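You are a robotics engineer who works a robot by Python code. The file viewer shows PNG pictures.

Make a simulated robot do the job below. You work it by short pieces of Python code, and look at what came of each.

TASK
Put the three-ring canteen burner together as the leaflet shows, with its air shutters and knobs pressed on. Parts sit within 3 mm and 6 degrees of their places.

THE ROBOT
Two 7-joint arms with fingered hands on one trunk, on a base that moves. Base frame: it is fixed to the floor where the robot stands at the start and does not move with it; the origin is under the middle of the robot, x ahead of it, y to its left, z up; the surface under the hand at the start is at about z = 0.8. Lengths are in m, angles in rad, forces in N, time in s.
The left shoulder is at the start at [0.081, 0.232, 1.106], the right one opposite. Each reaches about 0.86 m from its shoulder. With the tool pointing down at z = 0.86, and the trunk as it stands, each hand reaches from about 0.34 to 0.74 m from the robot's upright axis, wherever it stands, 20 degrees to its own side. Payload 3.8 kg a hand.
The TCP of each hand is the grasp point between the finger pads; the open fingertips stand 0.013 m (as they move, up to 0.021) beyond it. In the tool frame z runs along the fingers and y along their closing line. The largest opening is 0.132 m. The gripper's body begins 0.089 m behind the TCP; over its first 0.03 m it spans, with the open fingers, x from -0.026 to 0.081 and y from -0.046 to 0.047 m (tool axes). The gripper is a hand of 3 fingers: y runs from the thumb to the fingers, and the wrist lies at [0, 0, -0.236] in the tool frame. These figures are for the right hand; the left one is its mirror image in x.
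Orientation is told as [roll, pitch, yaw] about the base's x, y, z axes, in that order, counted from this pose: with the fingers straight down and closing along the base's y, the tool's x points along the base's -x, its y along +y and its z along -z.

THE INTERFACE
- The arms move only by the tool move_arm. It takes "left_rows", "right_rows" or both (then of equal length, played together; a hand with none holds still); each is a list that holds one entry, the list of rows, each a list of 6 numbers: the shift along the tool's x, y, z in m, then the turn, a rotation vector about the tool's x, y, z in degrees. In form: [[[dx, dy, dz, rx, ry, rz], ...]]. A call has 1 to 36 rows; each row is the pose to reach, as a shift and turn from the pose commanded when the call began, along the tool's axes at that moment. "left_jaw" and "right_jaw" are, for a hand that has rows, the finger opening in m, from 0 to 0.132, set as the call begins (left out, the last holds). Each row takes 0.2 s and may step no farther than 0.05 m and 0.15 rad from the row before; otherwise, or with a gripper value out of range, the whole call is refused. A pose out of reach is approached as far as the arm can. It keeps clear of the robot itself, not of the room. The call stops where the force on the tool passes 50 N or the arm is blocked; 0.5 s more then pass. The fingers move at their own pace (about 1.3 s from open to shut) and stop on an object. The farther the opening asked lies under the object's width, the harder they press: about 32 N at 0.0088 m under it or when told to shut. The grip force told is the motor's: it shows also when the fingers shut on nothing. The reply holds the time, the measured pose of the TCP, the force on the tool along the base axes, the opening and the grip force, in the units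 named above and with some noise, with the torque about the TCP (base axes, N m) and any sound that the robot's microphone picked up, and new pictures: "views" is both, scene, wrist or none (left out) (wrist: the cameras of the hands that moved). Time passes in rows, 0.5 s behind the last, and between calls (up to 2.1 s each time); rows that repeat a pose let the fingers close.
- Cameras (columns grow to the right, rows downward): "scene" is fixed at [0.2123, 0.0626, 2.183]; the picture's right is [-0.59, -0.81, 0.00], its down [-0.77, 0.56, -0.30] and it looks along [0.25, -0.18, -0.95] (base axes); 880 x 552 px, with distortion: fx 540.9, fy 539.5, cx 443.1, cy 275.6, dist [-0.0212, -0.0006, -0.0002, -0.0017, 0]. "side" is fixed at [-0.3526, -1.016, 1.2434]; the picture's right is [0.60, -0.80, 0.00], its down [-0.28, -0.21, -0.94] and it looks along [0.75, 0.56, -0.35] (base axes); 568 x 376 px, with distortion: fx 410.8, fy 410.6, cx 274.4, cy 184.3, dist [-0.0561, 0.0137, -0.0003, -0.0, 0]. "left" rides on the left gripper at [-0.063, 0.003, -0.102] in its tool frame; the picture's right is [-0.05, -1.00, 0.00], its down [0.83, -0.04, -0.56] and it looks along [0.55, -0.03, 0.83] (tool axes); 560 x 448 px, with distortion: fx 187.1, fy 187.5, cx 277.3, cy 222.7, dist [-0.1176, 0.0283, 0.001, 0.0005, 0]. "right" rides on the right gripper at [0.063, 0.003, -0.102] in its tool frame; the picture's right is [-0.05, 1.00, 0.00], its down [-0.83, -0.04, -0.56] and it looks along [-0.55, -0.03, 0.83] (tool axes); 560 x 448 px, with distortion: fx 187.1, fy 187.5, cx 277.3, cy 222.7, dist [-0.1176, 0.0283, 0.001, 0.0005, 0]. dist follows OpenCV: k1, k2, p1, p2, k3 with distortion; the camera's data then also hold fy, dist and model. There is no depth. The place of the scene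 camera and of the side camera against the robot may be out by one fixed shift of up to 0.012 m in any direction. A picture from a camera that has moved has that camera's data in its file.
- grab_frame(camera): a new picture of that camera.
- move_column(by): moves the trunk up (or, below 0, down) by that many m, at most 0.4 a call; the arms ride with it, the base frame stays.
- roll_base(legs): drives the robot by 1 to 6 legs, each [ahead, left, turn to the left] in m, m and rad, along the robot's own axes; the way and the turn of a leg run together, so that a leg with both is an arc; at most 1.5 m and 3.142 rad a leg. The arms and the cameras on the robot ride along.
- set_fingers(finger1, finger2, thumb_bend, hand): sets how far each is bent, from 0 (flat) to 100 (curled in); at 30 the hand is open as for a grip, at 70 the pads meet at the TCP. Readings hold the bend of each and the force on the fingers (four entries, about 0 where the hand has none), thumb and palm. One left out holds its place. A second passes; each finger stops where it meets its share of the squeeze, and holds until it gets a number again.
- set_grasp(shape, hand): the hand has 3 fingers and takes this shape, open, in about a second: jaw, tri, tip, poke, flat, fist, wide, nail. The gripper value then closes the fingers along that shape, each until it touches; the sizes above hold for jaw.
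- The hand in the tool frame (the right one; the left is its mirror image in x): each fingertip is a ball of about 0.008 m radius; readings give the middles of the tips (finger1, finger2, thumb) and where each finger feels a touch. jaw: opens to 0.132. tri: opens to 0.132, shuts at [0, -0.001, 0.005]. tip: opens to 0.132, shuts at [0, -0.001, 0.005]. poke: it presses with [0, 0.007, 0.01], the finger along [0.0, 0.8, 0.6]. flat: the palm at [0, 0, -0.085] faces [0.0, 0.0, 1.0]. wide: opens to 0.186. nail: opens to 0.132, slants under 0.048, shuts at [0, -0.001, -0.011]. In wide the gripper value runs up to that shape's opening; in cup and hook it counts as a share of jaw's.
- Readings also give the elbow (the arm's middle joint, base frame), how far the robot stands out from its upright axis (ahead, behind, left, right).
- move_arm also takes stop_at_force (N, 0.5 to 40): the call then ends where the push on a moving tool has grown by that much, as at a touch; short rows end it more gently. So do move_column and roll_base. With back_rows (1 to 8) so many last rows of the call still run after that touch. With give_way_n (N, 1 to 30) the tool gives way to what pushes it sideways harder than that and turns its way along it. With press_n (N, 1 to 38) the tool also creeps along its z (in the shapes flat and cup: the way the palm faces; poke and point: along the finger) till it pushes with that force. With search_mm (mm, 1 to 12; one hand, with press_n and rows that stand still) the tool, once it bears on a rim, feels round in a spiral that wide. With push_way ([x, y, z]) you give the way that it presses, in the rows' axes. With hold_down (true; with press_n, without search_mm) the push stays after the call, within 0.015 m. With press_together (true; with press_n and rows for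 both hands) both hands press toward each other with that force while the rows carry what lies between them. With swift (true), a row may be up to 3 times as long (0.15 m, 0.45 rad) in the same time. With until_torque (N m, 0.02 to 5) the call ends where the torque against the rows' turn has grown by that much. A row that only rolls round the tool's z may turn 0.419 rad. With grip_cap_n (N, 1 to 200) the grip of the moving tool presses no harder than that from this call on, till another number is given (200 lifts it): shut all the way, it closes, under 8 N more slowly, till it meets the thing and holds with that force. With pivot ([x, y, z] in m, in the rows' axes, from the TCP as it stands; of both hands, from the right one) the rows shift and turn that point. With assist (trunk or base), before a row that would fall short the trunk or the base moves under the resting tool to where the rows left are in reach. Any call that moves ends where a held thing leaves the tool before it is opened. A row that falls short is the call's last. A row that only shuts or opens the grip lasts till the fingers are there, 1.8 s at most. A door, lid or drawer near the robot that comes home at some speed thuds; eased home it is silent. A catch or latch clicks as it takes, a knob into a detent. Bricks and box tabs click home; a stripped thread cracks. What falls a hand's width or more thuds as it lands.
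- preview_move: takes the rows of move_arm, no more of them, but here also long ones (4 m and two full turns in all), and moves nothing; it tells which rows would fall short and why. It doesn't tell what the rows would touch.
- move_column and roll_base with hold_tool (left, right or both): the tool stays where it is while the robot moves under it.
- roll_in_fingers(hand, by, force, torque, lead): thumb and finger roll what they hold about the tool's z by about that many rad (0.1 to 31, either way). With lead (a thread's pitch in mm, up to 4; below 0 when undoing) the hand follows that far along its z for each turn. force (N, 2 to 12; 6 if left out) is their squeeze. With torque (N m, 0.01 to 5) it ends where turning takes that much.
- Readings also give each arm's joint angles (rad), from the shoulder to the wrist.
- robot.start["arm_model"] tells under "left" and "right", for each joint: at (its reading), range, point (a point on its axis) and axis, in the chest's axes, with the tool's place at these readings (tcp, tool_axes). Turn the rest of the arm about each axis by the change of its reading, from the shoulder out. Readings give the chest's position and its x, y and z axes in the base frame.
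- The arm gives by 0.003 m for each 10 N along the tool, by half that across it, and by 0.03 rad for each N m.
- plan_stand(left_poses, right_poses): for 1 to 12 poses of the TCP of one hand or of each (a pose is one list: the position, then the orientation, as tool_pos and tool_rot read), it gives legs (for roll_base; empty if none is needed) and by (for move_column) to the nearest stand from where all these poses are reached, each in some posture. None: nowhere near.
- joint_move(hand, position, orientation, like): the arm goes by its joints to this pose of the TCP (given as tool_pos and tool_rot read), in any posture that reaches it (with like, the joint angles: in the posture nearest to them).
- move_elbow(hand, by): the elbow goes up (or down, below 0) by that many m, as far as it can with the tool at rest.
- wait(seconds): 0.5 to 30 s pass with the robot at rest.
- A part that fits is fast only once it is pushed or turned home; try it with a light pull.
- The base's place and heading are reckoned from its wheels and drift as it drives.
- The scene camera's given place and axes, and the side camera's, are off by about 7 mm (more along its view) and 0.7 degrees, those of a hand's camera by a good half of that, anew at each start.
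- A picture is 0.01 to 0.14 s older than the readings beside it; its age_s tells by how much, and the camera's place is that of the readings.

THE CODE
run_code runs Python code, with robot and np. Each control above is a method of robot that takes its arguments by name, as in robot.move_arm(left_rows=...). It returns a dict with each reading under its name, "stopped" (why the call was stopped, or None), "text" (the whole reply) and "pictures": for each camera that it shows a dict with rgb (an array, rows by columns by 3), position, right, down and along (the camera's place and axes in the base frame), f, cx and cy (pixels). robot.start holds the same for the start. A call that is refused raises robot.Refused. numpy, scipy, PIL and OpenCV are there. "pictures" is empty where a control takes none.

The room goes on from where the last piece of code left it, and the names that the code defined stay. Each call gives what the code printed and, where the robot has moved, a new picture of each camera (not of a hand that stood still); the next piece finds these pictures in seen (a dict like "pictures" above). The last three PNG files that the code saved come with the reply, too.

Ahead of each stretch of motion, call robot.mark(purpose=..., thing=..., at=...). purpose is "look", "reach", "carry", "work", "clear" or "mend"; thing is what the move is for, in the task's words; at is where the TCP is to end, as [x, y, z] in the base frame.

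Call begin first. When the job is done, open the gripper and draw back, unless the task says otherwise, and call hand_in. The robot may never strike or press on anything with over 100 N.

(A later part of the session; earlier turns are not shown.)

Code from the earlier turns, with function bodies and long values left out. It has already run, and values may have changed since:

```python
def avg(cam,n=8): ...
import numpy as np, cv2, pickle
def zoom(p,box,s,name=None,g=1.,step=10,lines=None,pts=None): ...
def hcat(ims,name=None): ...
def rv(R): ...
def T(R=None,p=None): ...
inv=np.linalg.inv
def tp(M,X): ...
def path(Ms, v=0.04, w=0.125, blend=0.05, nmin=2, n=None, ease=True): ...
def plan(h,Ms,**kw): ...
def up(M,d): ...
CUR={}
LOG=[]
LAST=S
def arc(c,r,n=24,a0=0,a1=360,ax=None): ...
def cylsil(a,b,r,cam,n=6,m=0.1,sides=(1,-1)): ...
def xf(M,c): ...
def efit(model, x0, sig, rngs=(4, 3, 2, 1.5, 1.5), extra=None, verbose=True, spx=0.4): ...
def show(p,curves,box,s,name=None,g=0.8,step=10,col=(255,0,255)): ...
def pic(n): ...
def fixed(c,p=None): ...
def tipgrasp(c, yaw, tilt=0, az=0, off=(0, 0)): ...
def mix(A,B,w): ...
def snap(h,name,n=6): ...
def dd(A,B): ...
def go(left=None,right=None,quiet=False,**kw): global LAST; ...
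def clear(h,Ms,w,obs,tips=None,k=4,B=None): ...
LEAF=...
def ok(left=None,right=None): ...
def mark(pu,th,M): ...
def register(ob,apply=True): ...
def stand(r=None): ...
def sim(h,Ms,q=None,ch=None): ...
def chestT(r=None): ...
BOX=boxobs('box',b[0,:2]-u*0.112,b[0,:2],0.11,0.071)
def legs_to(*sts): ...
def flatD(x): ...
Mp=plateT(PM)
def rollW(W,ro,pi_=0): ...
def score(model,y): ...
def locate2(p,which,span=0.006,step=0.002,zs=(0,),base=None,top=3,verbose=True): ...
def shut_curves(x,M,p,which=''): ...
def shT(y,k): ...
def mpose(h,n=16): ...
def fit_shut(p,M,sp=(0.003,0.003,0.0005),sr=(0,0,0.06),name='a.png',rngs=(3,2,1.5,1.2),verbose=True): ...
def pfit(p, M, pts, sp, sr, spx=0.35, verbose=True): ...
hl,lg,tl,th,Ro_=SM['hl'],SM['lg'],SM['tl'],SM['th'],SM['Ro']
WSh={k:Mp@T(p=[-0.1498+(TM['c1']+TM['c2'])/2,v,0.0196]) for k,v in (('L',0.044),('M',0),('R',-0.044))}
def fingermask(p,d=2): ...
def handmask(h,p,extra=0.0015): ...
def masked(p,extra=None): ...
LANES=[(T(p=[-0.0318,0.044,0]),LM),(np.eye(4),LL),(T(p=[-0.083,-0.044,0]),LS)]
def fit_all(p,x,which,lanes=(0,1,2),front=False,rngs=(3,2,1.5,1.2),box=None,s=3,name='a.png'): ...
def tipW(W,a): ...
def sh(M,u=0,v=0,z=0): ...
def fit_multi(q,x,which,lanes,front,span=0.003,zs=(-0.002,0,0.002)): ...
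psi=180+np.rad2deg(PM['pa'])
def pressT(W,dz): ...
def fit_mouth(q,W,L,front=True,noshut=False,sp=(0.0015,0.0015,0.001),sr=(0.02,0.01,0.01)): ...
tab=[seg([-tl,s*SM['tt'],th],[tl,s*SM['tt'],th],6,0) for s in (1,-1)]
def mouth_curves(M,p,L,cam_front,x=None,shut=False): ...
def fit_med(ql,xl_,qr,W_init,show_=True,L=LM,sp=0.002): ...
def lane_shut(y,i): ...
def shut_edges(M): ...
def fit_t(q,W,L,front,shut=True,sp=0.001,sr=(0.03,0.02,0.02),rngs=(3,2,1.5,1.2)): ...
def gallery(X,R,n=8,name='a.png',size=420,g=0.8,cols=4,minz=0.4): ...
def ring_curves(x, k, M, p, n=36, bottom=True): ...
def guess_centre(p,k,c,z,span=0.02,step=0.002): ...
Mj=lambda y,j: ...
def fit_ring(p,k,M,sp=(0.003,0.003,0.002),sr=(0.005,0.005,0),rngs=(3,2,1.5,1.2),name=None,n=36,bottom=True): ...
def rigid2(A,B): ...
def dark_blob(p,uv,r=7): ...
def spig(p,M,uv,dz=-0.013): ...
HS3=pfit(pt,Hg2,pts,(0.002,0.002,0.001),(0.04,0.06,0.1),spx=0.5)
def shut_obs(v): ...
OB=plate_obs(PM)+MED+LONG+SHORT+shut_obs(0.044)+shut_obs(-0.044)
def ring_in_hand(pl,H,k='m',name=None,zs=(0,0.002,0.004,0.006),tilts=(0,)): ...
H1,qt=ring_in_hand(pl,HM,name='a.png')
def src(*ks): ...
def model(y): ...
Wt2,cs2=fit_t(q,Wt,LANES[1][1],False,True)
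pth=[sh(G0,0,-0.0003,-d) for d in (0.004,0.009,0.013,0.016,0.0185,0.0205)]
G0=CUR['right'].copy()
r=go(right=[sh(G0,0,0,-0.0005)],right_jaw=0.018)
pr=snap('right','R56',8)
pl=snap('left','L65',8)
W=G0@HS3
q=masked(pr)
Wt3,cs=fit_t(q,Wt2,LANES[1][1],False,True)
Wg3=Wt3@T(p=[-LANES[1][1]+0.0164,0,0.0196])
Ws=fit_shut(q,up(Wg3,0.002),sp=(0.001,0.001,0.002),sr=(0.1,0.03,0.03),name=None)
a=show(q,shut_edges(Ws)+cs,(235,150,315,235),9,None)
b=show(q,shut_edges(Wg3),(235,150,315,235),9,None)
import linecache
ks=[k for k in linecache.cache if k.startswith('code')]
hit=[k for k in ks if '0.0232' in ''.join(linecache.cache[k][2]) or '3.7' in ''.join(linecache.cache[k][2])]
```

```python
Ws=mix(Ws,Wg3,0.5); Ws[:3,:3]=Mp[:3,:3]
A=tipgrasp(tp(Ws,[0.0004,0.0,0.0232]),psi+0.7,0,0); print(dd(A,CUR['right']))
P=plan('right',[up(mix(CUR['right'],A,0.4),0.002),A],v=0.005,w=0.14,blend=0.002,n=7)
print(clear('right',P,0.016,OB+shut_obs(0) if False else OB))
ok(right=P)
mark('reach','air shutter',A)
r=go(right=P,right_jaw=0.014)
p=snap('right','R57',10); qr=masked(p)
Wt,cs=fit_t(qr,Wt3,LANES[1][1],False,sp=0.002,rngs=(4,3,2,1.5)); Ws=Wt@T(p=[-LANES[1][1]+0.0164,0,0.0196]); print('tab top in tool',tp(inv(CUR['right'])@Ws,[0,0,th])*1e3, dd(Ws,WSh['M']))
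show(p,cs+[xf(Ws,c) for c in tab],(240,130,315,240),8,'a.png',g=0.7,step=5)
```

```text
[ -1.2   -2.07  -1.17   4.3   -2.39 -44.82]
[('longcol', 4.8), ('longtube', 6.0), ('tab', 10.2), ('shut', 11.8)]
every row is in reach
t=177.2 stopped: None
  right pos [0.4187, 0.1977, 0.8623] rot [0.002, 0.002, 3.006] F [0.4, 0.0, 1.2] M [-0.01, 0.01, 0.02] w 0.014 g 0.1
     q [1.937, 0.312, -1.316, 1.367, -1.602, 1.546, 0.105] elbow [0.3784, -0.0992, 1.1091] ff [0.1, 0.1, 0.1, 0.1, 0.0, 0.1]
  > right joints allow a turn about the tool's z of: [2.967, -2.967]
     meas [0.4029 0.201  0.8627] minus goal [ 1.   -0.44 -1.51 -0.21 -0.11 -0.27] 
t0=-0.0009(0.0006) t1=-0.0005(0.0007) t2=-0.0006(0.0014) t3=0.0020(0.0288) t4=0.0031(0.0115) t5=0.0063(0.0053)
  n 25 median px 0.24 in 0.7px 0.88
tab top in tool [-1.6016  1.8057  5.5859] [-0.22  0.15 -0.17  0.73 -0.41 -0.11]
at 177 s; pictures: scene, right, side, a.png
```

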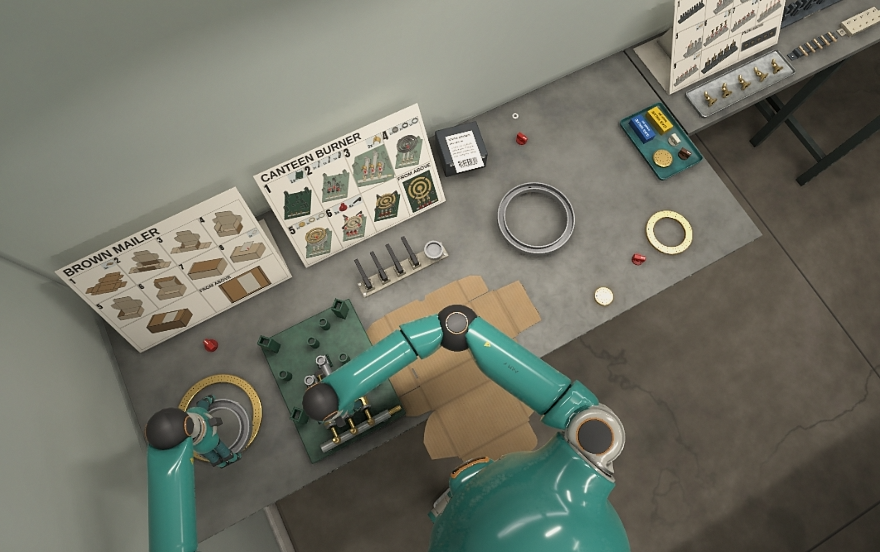

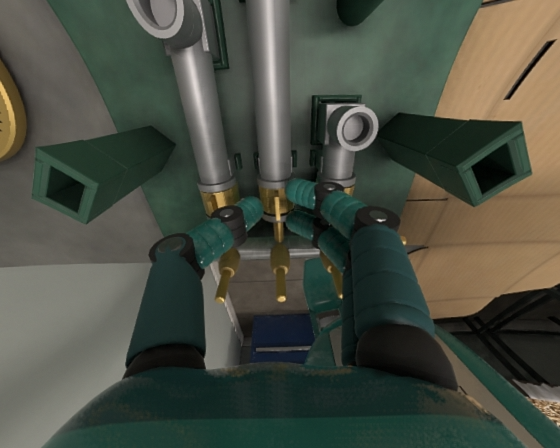

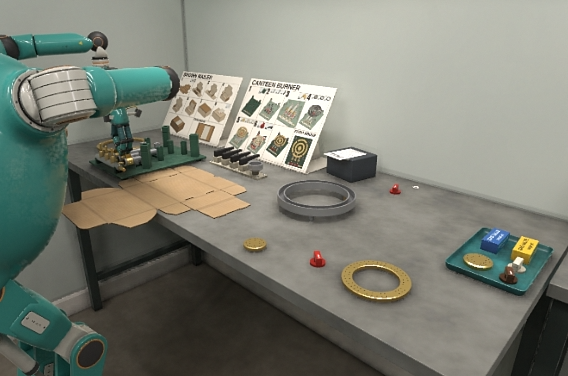

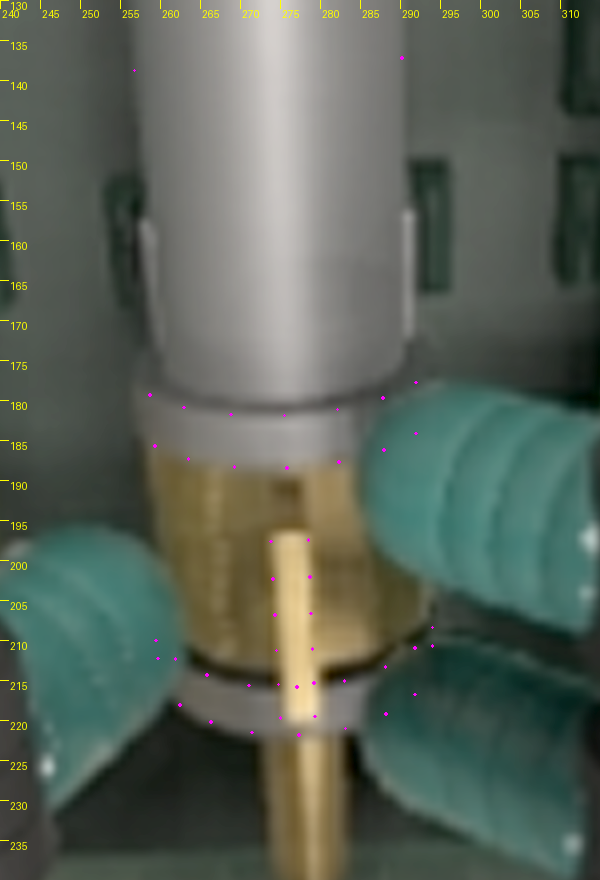

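```python
hcat([zoom(pic(n),(245,170,310,240),7,g=0.7,step=5) for n in ('R41','R42','R57')],'a.png')
print(LAST['right_fingertips'])
```

```text
[[0.0119, 0.0141, 0.0052], [-0.0124, 0.0149, 0.0061], [0.0003, -0.0162, 0.0047]]
at 177 s; pictures: a.png
```

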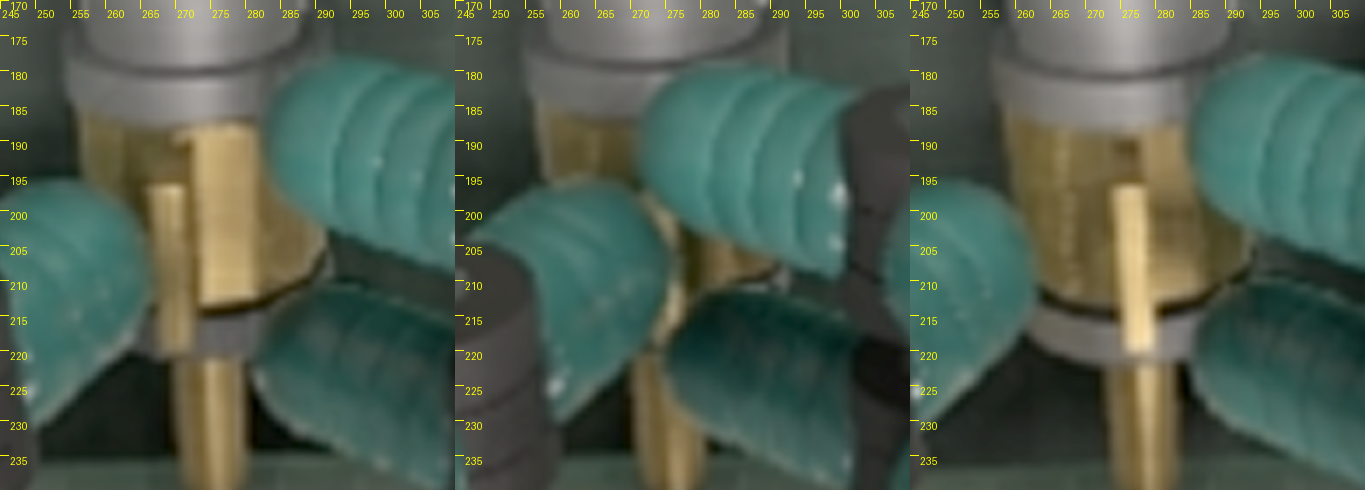

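```python
A=CUR['right']@T(p=[0,0.0014,0])
mark('work','air shutter',A)
r=go(right=[A,A],right_jaw=0.0,grip_cap_n=26)
print(LAST.get('right_touch'),LAST['right_fingertips'])
p=snap('right','R58',10); pl=snap('left','L66',8)
hcat([zoom(pic(n),(245,170,310,240),7,g=0.7,step=5) for n in ('R42','R58')]+[zoom(pl,(215,265,275,325),8,g=0.7)],'a.png')
```

```text
t=178.1 stopped: None
  right pos [0.418, 0.1959, 0.8642] rot [0.003, 0.0, 3.007] F [-0.3, -0.2, 0.2] M [0.0, -0.02, 0.02] w 0.0 g 26.0
     q [1.936, 0.319, -1.314, 1.377, -1.602, 1.545, 0.106] elbow [0.382, -0.0997, 1.111] ff [2.8, 2.7, 0.0, 0.0, 5.6, 0.0]
  > right joints allow a turn about the tool's z of: [2.967, -2.967]
     meas [0.4015 0.2    0.8641] minus goal [-0.18 -0.07 -0.09 -0.12 -0.03 -0.18] 
[[0.0085, 0.0019, 0.0071], [-0.01, 0.0011, 0.0053], [0.0005, -0.0008, 0.0056]] [[0.0119, 0.0066, 0.0063], [-0.0122, 0.0069, 0.0043], [0.0001, -0.0084, 0.0036]]
at 178 s; pictures: scene, right, side, a.png
```

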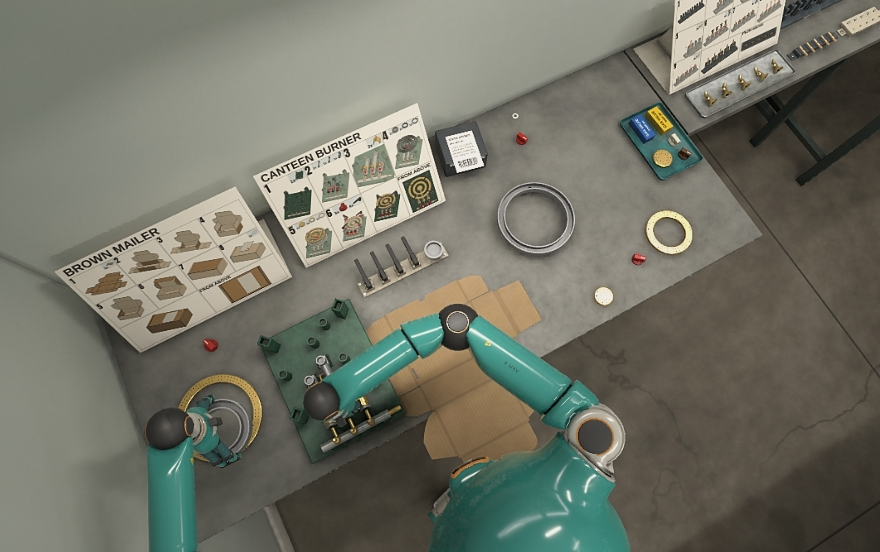

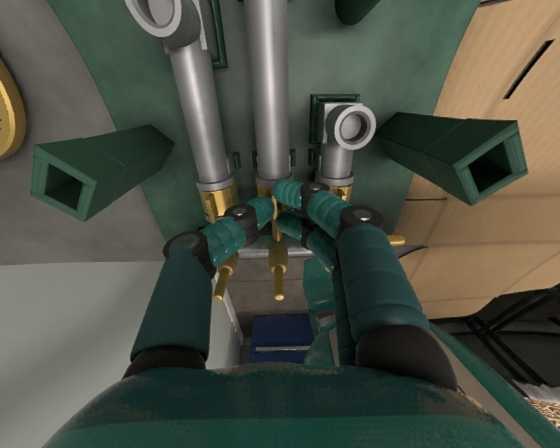

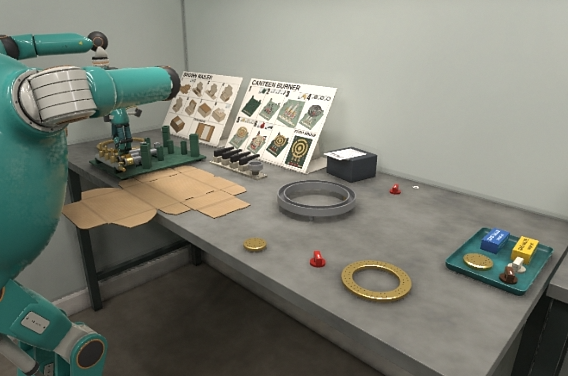

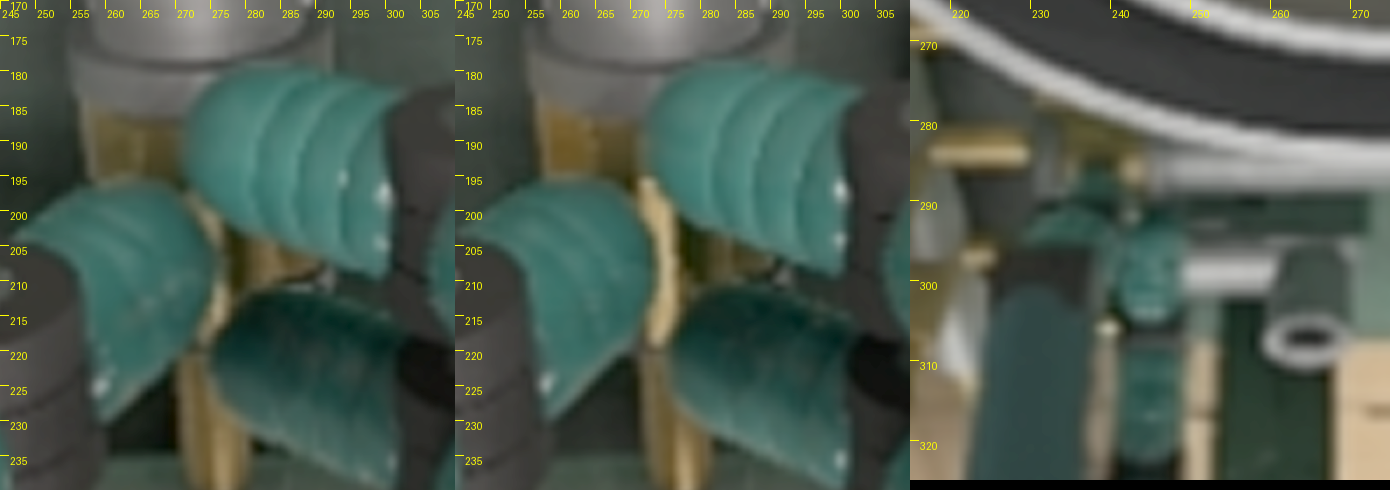

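```python
for h,G,m,r_ in LOG:
    if r_['time_s'] in (136.2,137.2): print(r_['time_s'],r_['right_finger forces'],r_['right_fingertips'],r_.get('right_touch'),r_['right_bend'])
print(LAST['right_bend'],LAST['left_finger forces'],LAST['left_width'])
```

```text
Traceback (most recent call last):
  File "code173", line 1, in <module>
    for h,G,m,r_ in LOG:
        ^^^^^^^^
ValueError: not enough values to unpack (expected 4, got 3)
at 178 s; pictures: none, as the robot has not moved
```

```python
for e in LOG:
    r_=e[-1]
    if r_['time_s'] in (136.2,137.2): print(r_['time_s'],r_['right_finger forces'],r_['right_fingertips'],r_.get('right_touch'),r_['right_bend'])
print(LAST['right_bend'],LAST['left_finger forces'],LAST['left_width'])
```

```text
136.2 [6.9, 6.4, 0.1, 0.1, 13.0, 0.0] [[0.0122, 0.0059, 0.0051], [-0.0119, 0.0067, 0.0048], [0.0, -0.0072, 0.0041]] [[0.008, 0.002, 0.0054], [-0.0096, 0.0017, 0.0053], [0.0005, -0.0008, 0.0054]] [71.0, 70.0, 70.0]
137.2 [13.0, 14.5, 0.1, 0.0, 22.6, 0.1] [[0.0119, -0.0022, 0.0007], [-0.0119, 0.0067, 0.0048], [0.0004, -0.005, 0.0017]] [[0.0071, -0.0016, 0.003], [-0.0108, 0.0026, 0.0041], [0.0004, -0.0003, 0.0036]] [75.0, 70.0, 72.0]
[70.0, 70.0, 70.0] [13.7, 11.4, 0.0, 0.0, 24.0, 0.0] 0.1224
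at 178 s; pictures: none, as the robot has not moved
```

```python
A=CUR['right'].copy()
P=[sh(A,u*1e-3,0,z*1e-3) for u,z in ((1.2,-1),(2.4,-2.3),(3.4,-3.6),(4.1,-4.7))]
r=go(right=P,stop_at_force=20)
if r['stopped'] is None: CUR['right']=P[-1].copy()
print(LAST.get('right_touch'),LAST['right_fingertips'])
p=snap('right','R59',8); pl=snap('left','L67',8)
hcat([zoom(pic(n),(245,170,310,240),7,g=0.7,step=5) for n in ('R58','R59')]+[zoom(pl,(215,265,275,325),8,g=0.7)],'a.png')
```

```text
t=179.1 stopped: None
  right pos [0.4208, 0.196, 0.8635] rot [-0.002, -0.002, 3.015] F [-3.9, 1.1, 5.3] M [-0.03, 0.04, 0.11] w 0.0 g 26.1
     q [1.932, 0.319, -1.314, 1.367, -1.6, 1.541, 0.087] elbow [0.381, -0.1017, 1.1079] ff [10.2, 16.0, 0.0, 0.0, 22.1, 0.0]
  > right joints allow a turn about the tool's z of: [2.967, -2.967]
  > heard: snap
     meas [0.4043 0.2001 0.8632] minus goal [-1.43  0.67  3.69  0.12  0.16  0.33] 
[[0.0065, 0.001, 0.0034], [-0.0116, 0.0023, 0.0035], [-0.0005, -0.0006, 0.0032]] [[0.0118, -0.0002, 0.0033], [-0.0122, 0.0069, 0.0043], [-0.0007, -0.0054, 0.0022]]
at 179 s; pictures: scene, side, a.png
```

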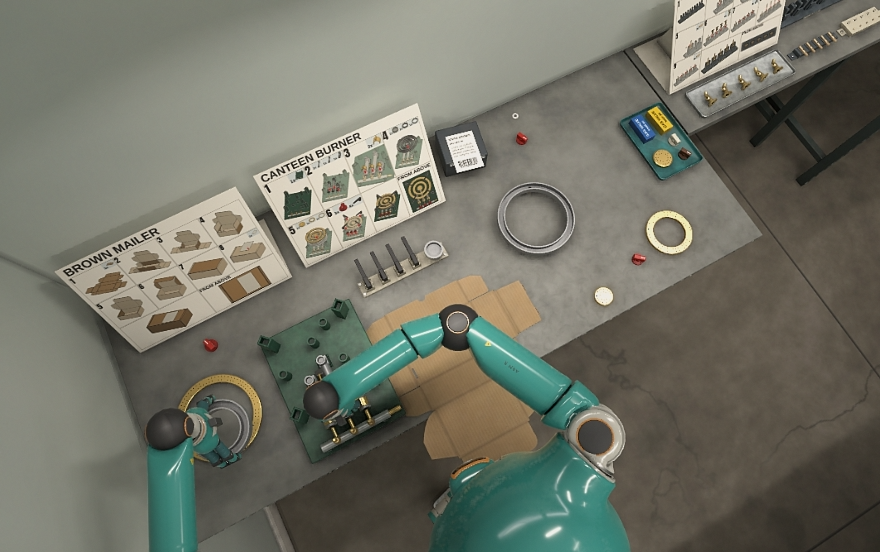

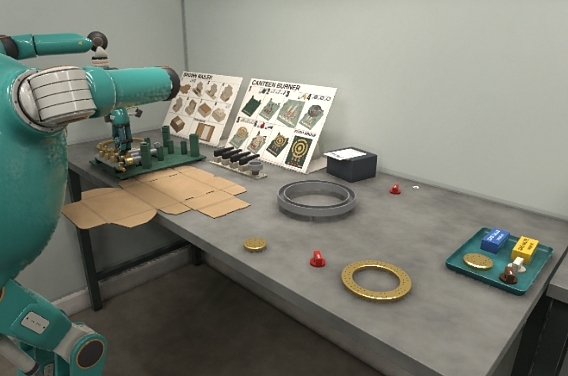

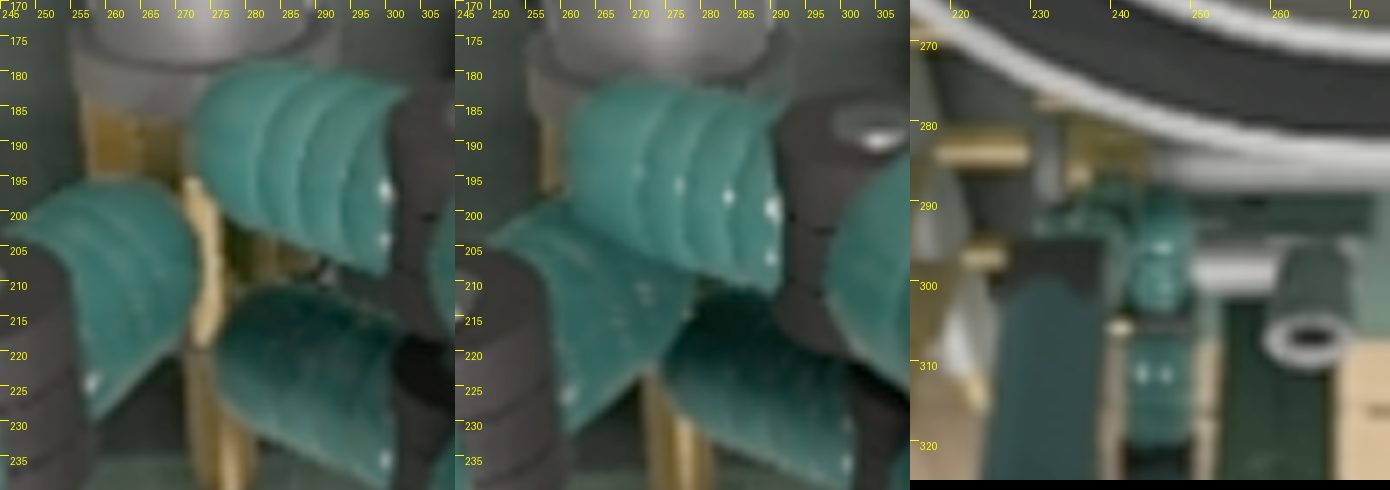

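```python
mark('clear','air shutter',sh(A,0.002,0,0.08))
r=go(right=[sh(A,0.003,0,-0.002),sh(A,0.002,0,0.0),sh(A,0.002,0,0.001)],right_jaw=0.018,grip_cap_n=200)
print(LAST.get('right_touch'),LAST['right_fingertips'])
p=snap('right','R60',10); qr=masked(p); pl=snap('left','L68',8)
hcat([zoom(pic(n),(245,170,310,240),7,g=0.7,step=5) for n in ('R57','R60')]+[zoom(pl,(215,265,275,325),8,g=0.7)],'a.png')
H2,qt=ring_in_hand(pl,H1,'m','b.png',zs=(0,0.002)); print(dd(H2,H1),H2)
```

```text
t=180.2 stopped: None
  right pos [0.4207, 0.1947, 0.866] rot [0.002, -0.001, 3.007] F [0.5, 0.0, -0.2] M [0.02, 0.01, -0.04] w 0.0188 g 0.1
     q [1.937, 0.323, -1.312, 1.372, -1.599, 1.548, 0.098] elbow [0.3823, -0.102, 1.1131] ff [0.1, 0.0, 0.0, 0.0, 0.0, 0.1]
  > right joints allow a turn about the tool's z of: [2.967, -2.967]
     meas [0.4045 0.1984 0.8661] minus goal [ 0.81 -1.36  0.95 -0.1  -0.   -0.17] 
None [[0.012, 0.0169, 0.0038], [-0.0124, 0.0167, 0.0047], [0.0011, -0.0181, 0.0046]]
t0=-0.0002(0.0001) t1=-0.0004(0.0001) t2=-0.0001(0.0002) t3=0.0011(0.0042) t4=0.0017(0.0040)
  n 134 median px 0.2 in 0.7px 0.97
t0=-0.0002(0.0001) t1=-0.0003(0.0001) t2=0.0019(0.0002) t3=0.0014(0.0042) t4=0.0020(0.0040)
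  n 134 median px 0.2 in 0.7px 0.97
[108, 108]
[-0.05 -0.46  0.12  0.01  0.14 -0.01] [[-0.7774  0.6288 -0.0157 -0.0036]
 [ 0.6289  0.7764 -0.0416 -0.0031]
 [-0.014  -0.0422 -0.999  -0.0019]
 [ 0.      0.      0.      1.    ]]
at 180 s; pictures: scene, right, side, a.png, b.png
```

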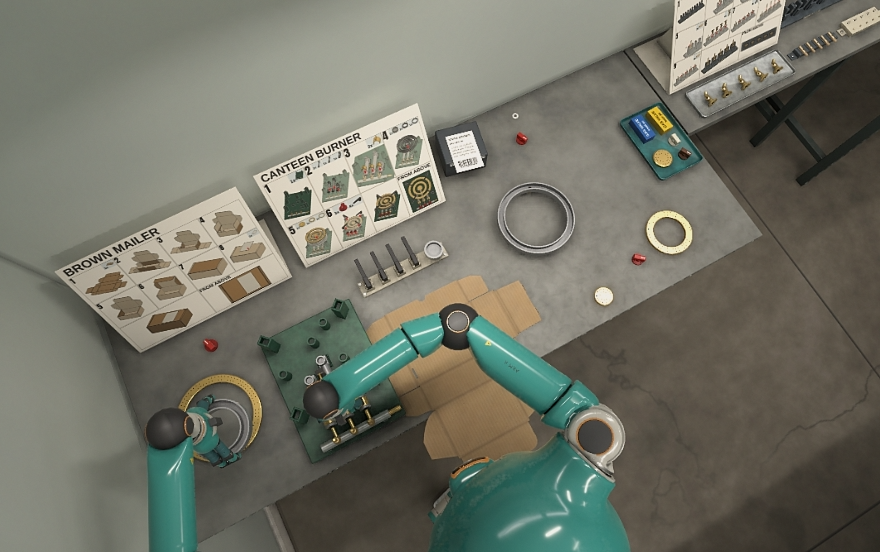

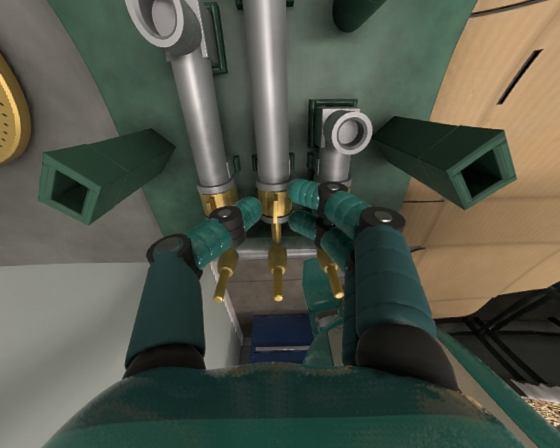

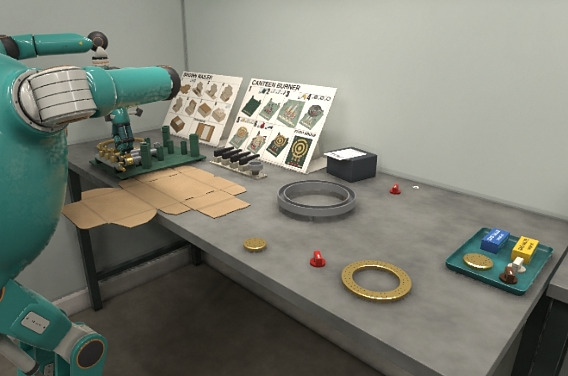

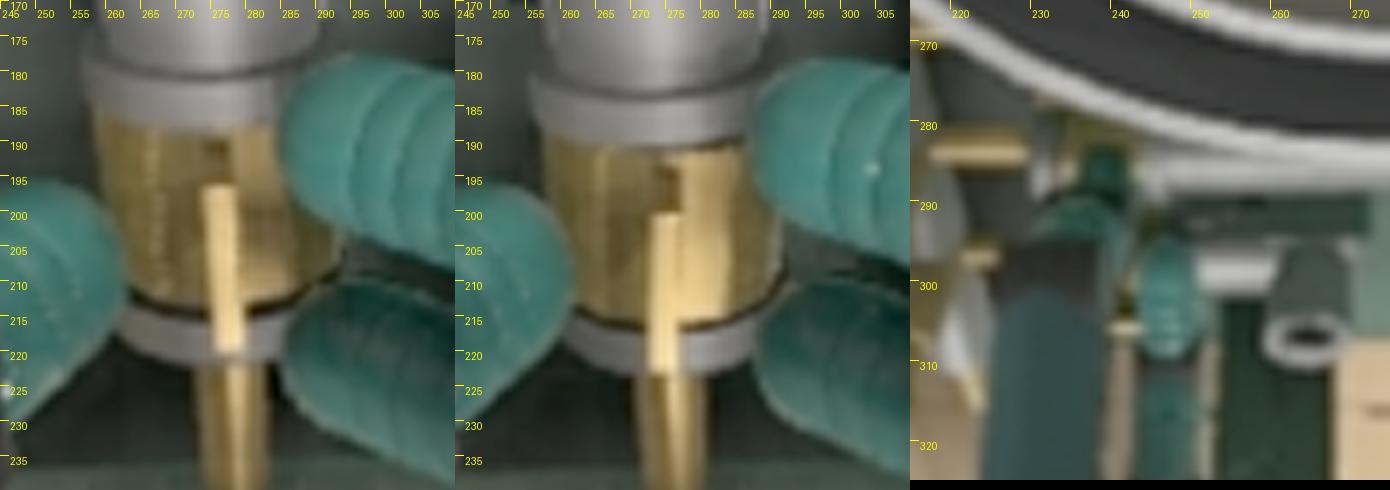

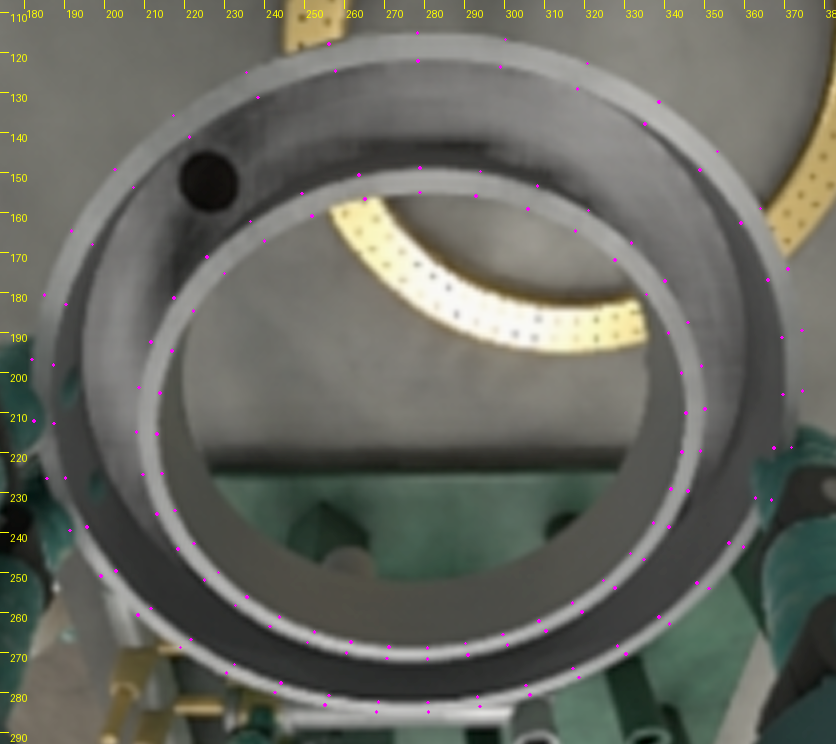

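```python
OB=OB+shut_obs(0) if False else OB
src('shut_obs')
print([o[0] for o in OB])
gallery(np.array([0.608,-0.2105,0.83]),0.045,8,'a.png')
ps=fixed('scene',avg('scene',16)); sd=fixed('side',avg('side',16))
hcat([zoom(ps,(345,225,460,305),8,g=0.8),zoom(sd,(205,135,280,190),9,g=0.8)],'b.png')
```

```text
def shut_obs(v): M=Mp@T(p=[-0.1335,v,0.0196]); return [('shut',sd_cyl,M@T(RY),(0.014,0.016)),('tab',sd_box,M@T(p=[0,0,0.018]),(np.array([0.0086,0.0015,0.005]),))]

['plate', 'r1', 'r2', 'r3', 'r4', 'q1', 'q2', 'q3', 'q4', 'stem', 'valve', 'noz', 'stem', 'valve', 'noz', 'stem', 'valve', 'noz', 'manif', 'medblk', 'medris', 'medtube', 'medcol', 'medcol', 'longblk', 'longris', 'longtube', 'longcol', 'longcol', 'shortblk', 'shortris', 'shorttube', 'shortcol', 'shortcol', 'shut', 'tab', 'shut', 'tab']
at 180 s; pictures: a.png, b.png
```

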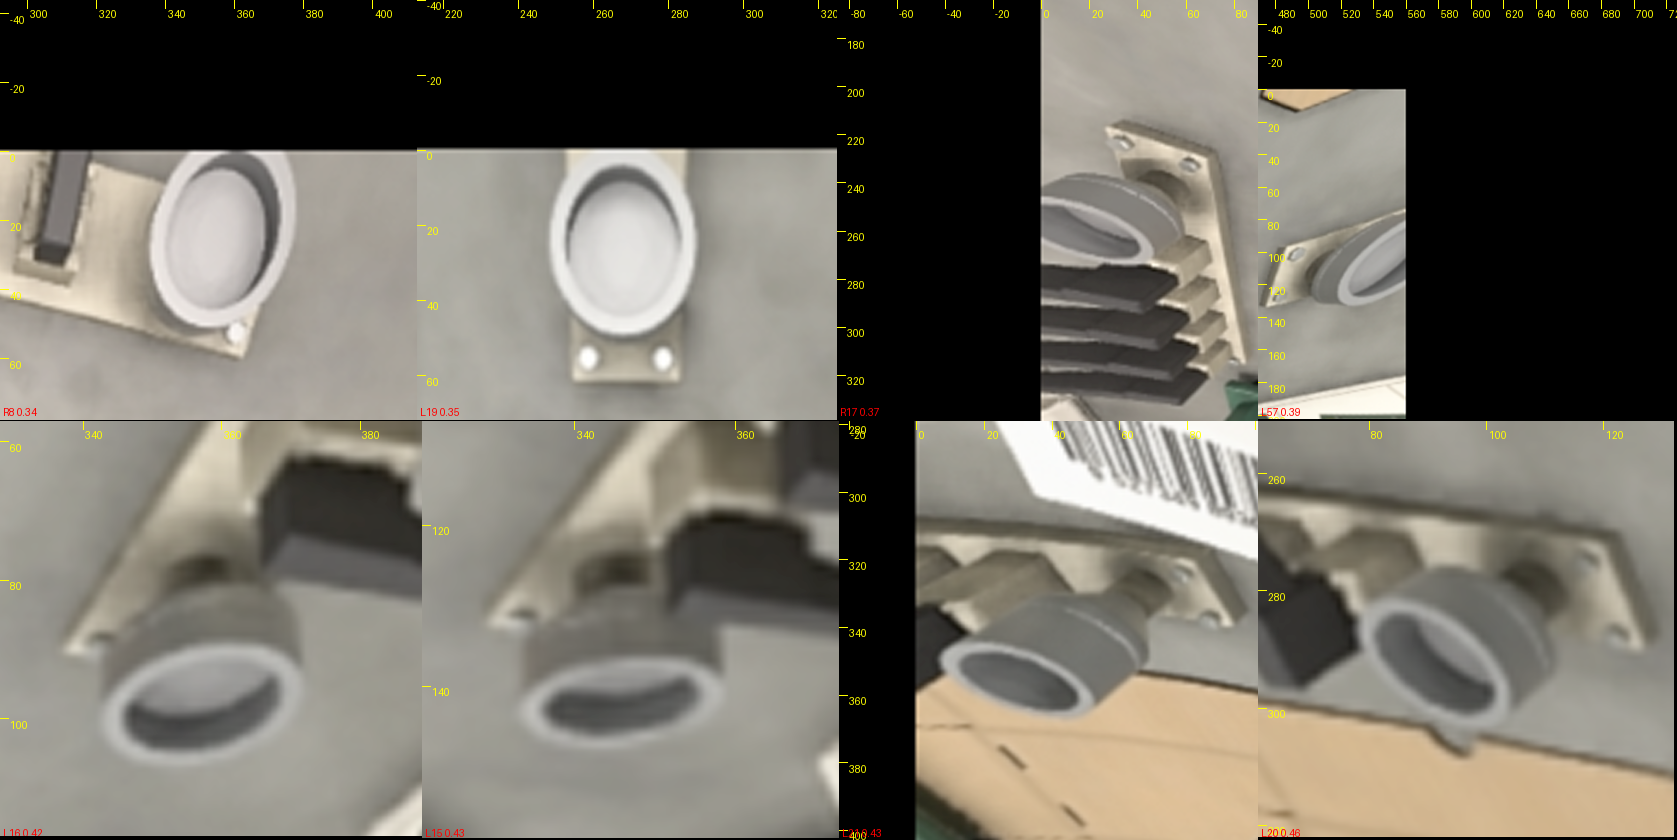

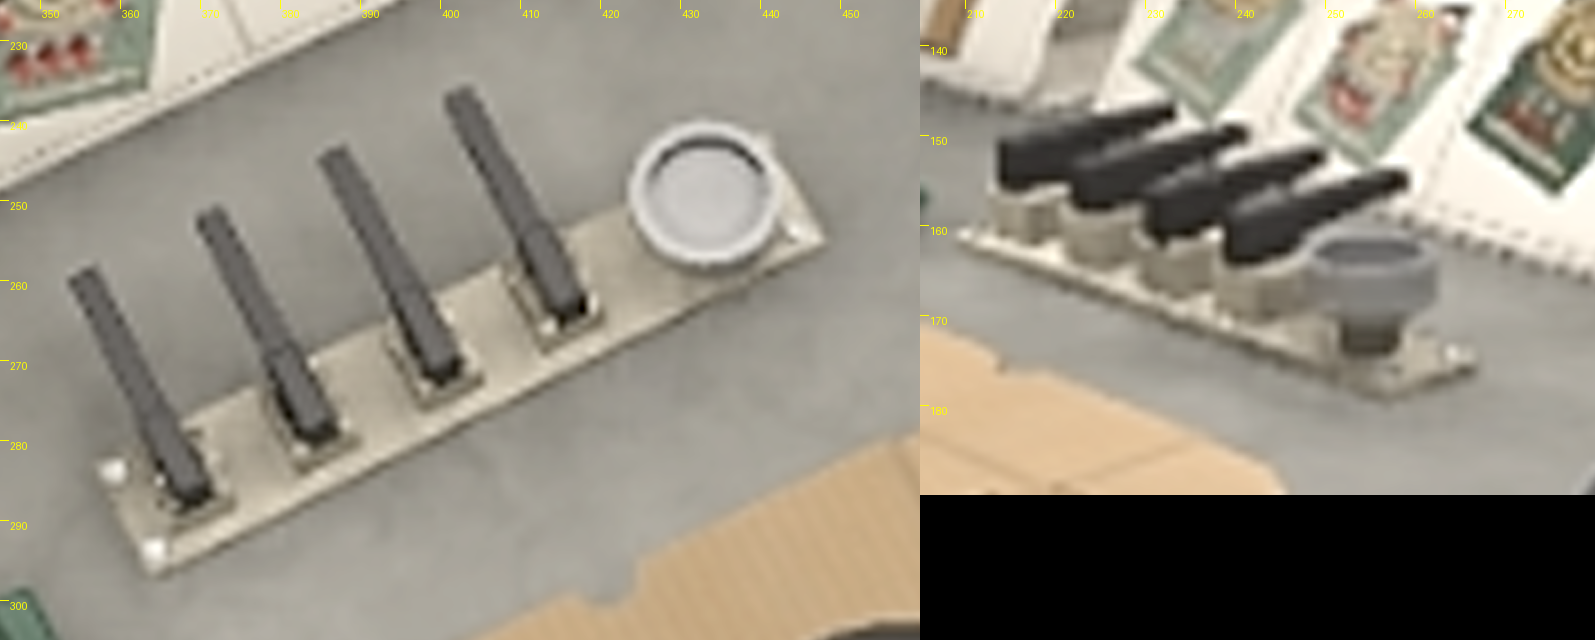

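```python
OB=OB+shut_obs(0)
def cup_curves(x,M,p,bottom=True,n=28):
    Ro_,Ri_,h=x['cRo'],x['cRi'],x['ch']; cam=tp(inv(M),p['position']); az=p.get('az',np.rad2deg(np.arctan2(cam[1],cam[0]))); rho=p.get('rho',np.hypot(*cam[:2])); o=[]
    o+=[(arc([0,0,0],Ro_,n),0),(arc([0,0,0],Ri_,n),1)]
    if bottom and rho>Ro_+0.04: o.append((arc([0,0,-h],Ro_,10,az-60,az+60),0)); o.append((cylsil([0,0,-0.002],[0,0,-h+0.002],Ro_,cam,3),0))
    return [('c',p,xf(M,c),pol) for c,pol in o]
CG=dict(cRo=0.024,cRi=0.019,ch=0.02)
x0=dict(CG,x=0.608,y=-0.2105,z=0.846); sig=dict(cRo=0.002,cRi=0.002,ch=0.003,x=0.003,y=0.003,z=0.003)
def model(y):
    M=T(p=[y['x'],y['y'],y['z']]); return cup_curves(y,M,ps)+cup_curves(y,M,sd)
y=efit(model,x0,sig,rngs=(3,2,1.5,1.2))
hcat([show(q,[c for _,pp,c,_ in model(y) if pp is q],b,14) for q,b in ((ps,(415,232,450,267)),(sd,(240,152,272,182)))],'a.png')
CG={k:y[k] for k in CG}; WC=T(p=[y['x'],y['y'],y['z']])
WCen=Mp@T(p=[0,0,0.0673])
for ps_ in (70,81,100,120):
    g=tipgrasp(WC[:3,3]-[0,0,0.009],ps_); g2=tipgrasp(WCen[:3,3]-[0,0,0.009],ps_+50)
    print(ps_,sim('right',path([CUR['right'],up(g,0.08),g])),sim('right',path([CUR['right'],up(g2,0.08),g2])))
```

```text
cRo=0.0222(0.0004) cRi=0.0193(0.0005) ch=0.0207(0.0010) x=0.6071(0.0005) y=-0.2101(0.0004) z=0.8448(0.0006)
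  n 142 median px 0.43 in 0.7px 0.73
70 (array([ 1.69,  1.02, -1.27,  1.09, -1.55,  1.47,  0.86]), np.float64(0.0001), array([ 0.33, -0.33,  1.1 ])) (array([ 1.99,  0.21, -1.3 ,  0.73, -1.57,  1.56,  0.49]), np.float64(0.0001), array([ 0.35, -0.06,  1.12]))
81 (array([ 1.69,  1.02, -1.27,  1.09, -1.55,  1.47,  0.67]), np.float64(0.0001), array([ 0.33, -0.33,  1.1 ])) (array([ 1.99,  0.21, -1.3 ,  0.73, -1.57,  1.56,  0.3 ]), np.float64(0.0001), array([ 0.35, -0.06,  1.12]))
100 (array([ 1.69,  1.02, -1.27,  1.09, -1.55,  1.47,  0.33]), np.float64(0.0001), array([ 0.33, -0.33,  1.1 ])) (array([ 1.99,  0.21, -1.3 ,  0.73, -1.57,  1.56, -0.03]), np.float64(0.0001), array([ 0.35, -0.06,  1.12]))
120 (array([ 1.69,  1.02, -1.27,  1.09, -1.55,  1.48, -0.01]), np.float64(0.0001), array([ 0.33, -0.33,  1.1 ])) (array([ 1.99,  0.21, -1.3 ,  0.73, -1.57,  1.56, -0.38]), np.float64(0.0001), array([ 0.35, -0.06,  1.12]))
at 180 s; pictures: a.png
```

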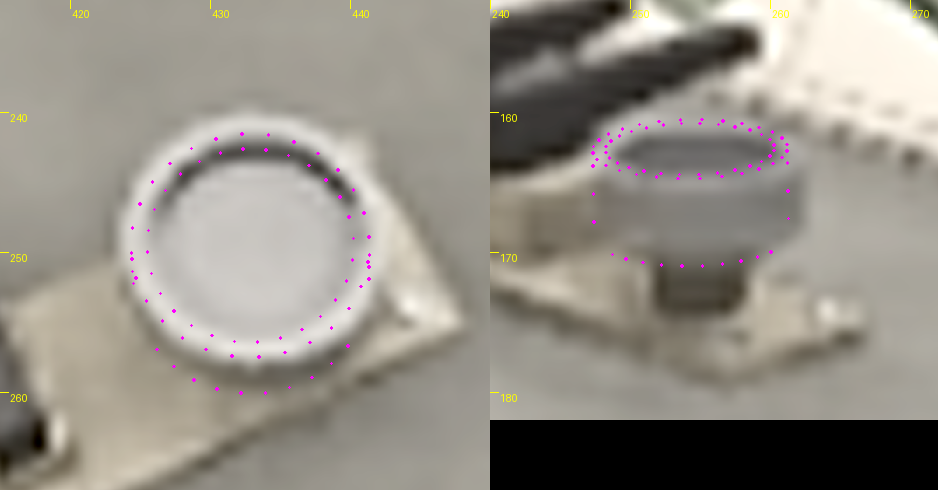

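```python
CG=dict(cRo=0.0255,cRi=0.02,ch=0.02)
g=tipgrasp(WC[:3,3]-[0,0,0.009],81.4)
A0=CUR['right']
P=plan('right',[up(A0,0.075),T(mix(A0,g,0.6)[:3,:3],[0.53,-0.03,0.975]),up(g,0.11),up(g,0.07)],v=0.046,w=0.14,blend=0.04)
print(len(P),clear('right',P[:2],0.018,OB),clear('right',P[1:],0.03,OB),clear('right',P[3:],0.078,OB+LEAF+BOX))
print(np.array([M[:3,3] for M in P]).round(3)[:5])
ok(right=P)
```

```text
16 [('tab', 11.6), ('shut', 16.9), ('longcol', 17.6), ('longtube', 20.1)] [('q3', 38.3), ('stem', 40.1), ('tab', 41.3), ('shortris', 43.0)] [('q3', 36.6), ('q4', 74.8), ('shortris', 77.8), ('r1', 80.7)]
[[0.404 0.2   0.876]
 [0.404 0.2   0.91 ]
 [0.41  0.188 0.94 ]
 [0.428 0.156 0.947]
 [0.446 0.122 0.952]]
every row is in reach
at 180 s; pictures: scene, side
```

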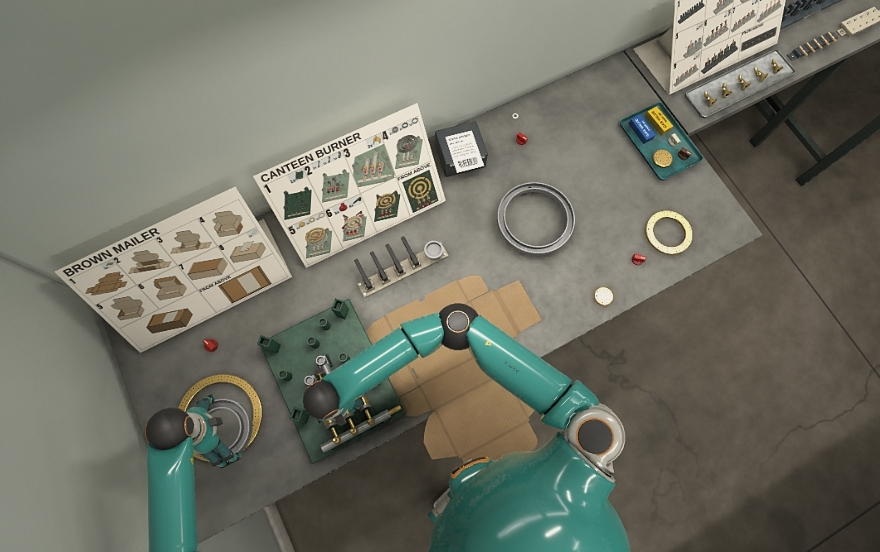

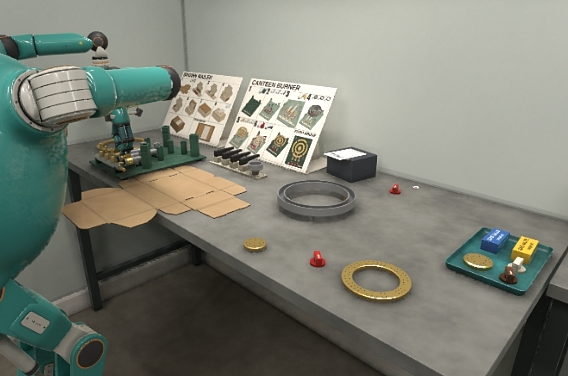

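```python
mark('reach','centre burner body',g)
r=go(right=P,right_jaw=0.078)
p=snap('right','R61',16); pl=snap('left','L69',8)
zoom(p,(0,0,560,448),2.2,'a.png',g=0.9,step=50)
```

```text
t=183.8 stopped: None
  right pos [0.6251, -0.2134, 0.9088] rot [0.0, 0.002, 1.429] F [-0.4, -0.2, 0.4] M [-0.02, -0.03, -0.01] w 0.0769 g 0.1
     q [1.782, 1.051, -1.223, 1.091, -1.534, 1.606, 0.656] elbow [0.3527, -0.3328, 1.1338] ff [0.0, 0.0, 0.0, 0.0, 0.0, 0.1]
  > right joints allow a turn about the tool's z of: [2.269, -3.665]
     meas [ 0.6065 -0.2107  0.9093] minus goal [-0.52 -0.63 -1.02 -0.11  0.04  0.09]
at 184 s; pictures: scene, right, side, a.png
```

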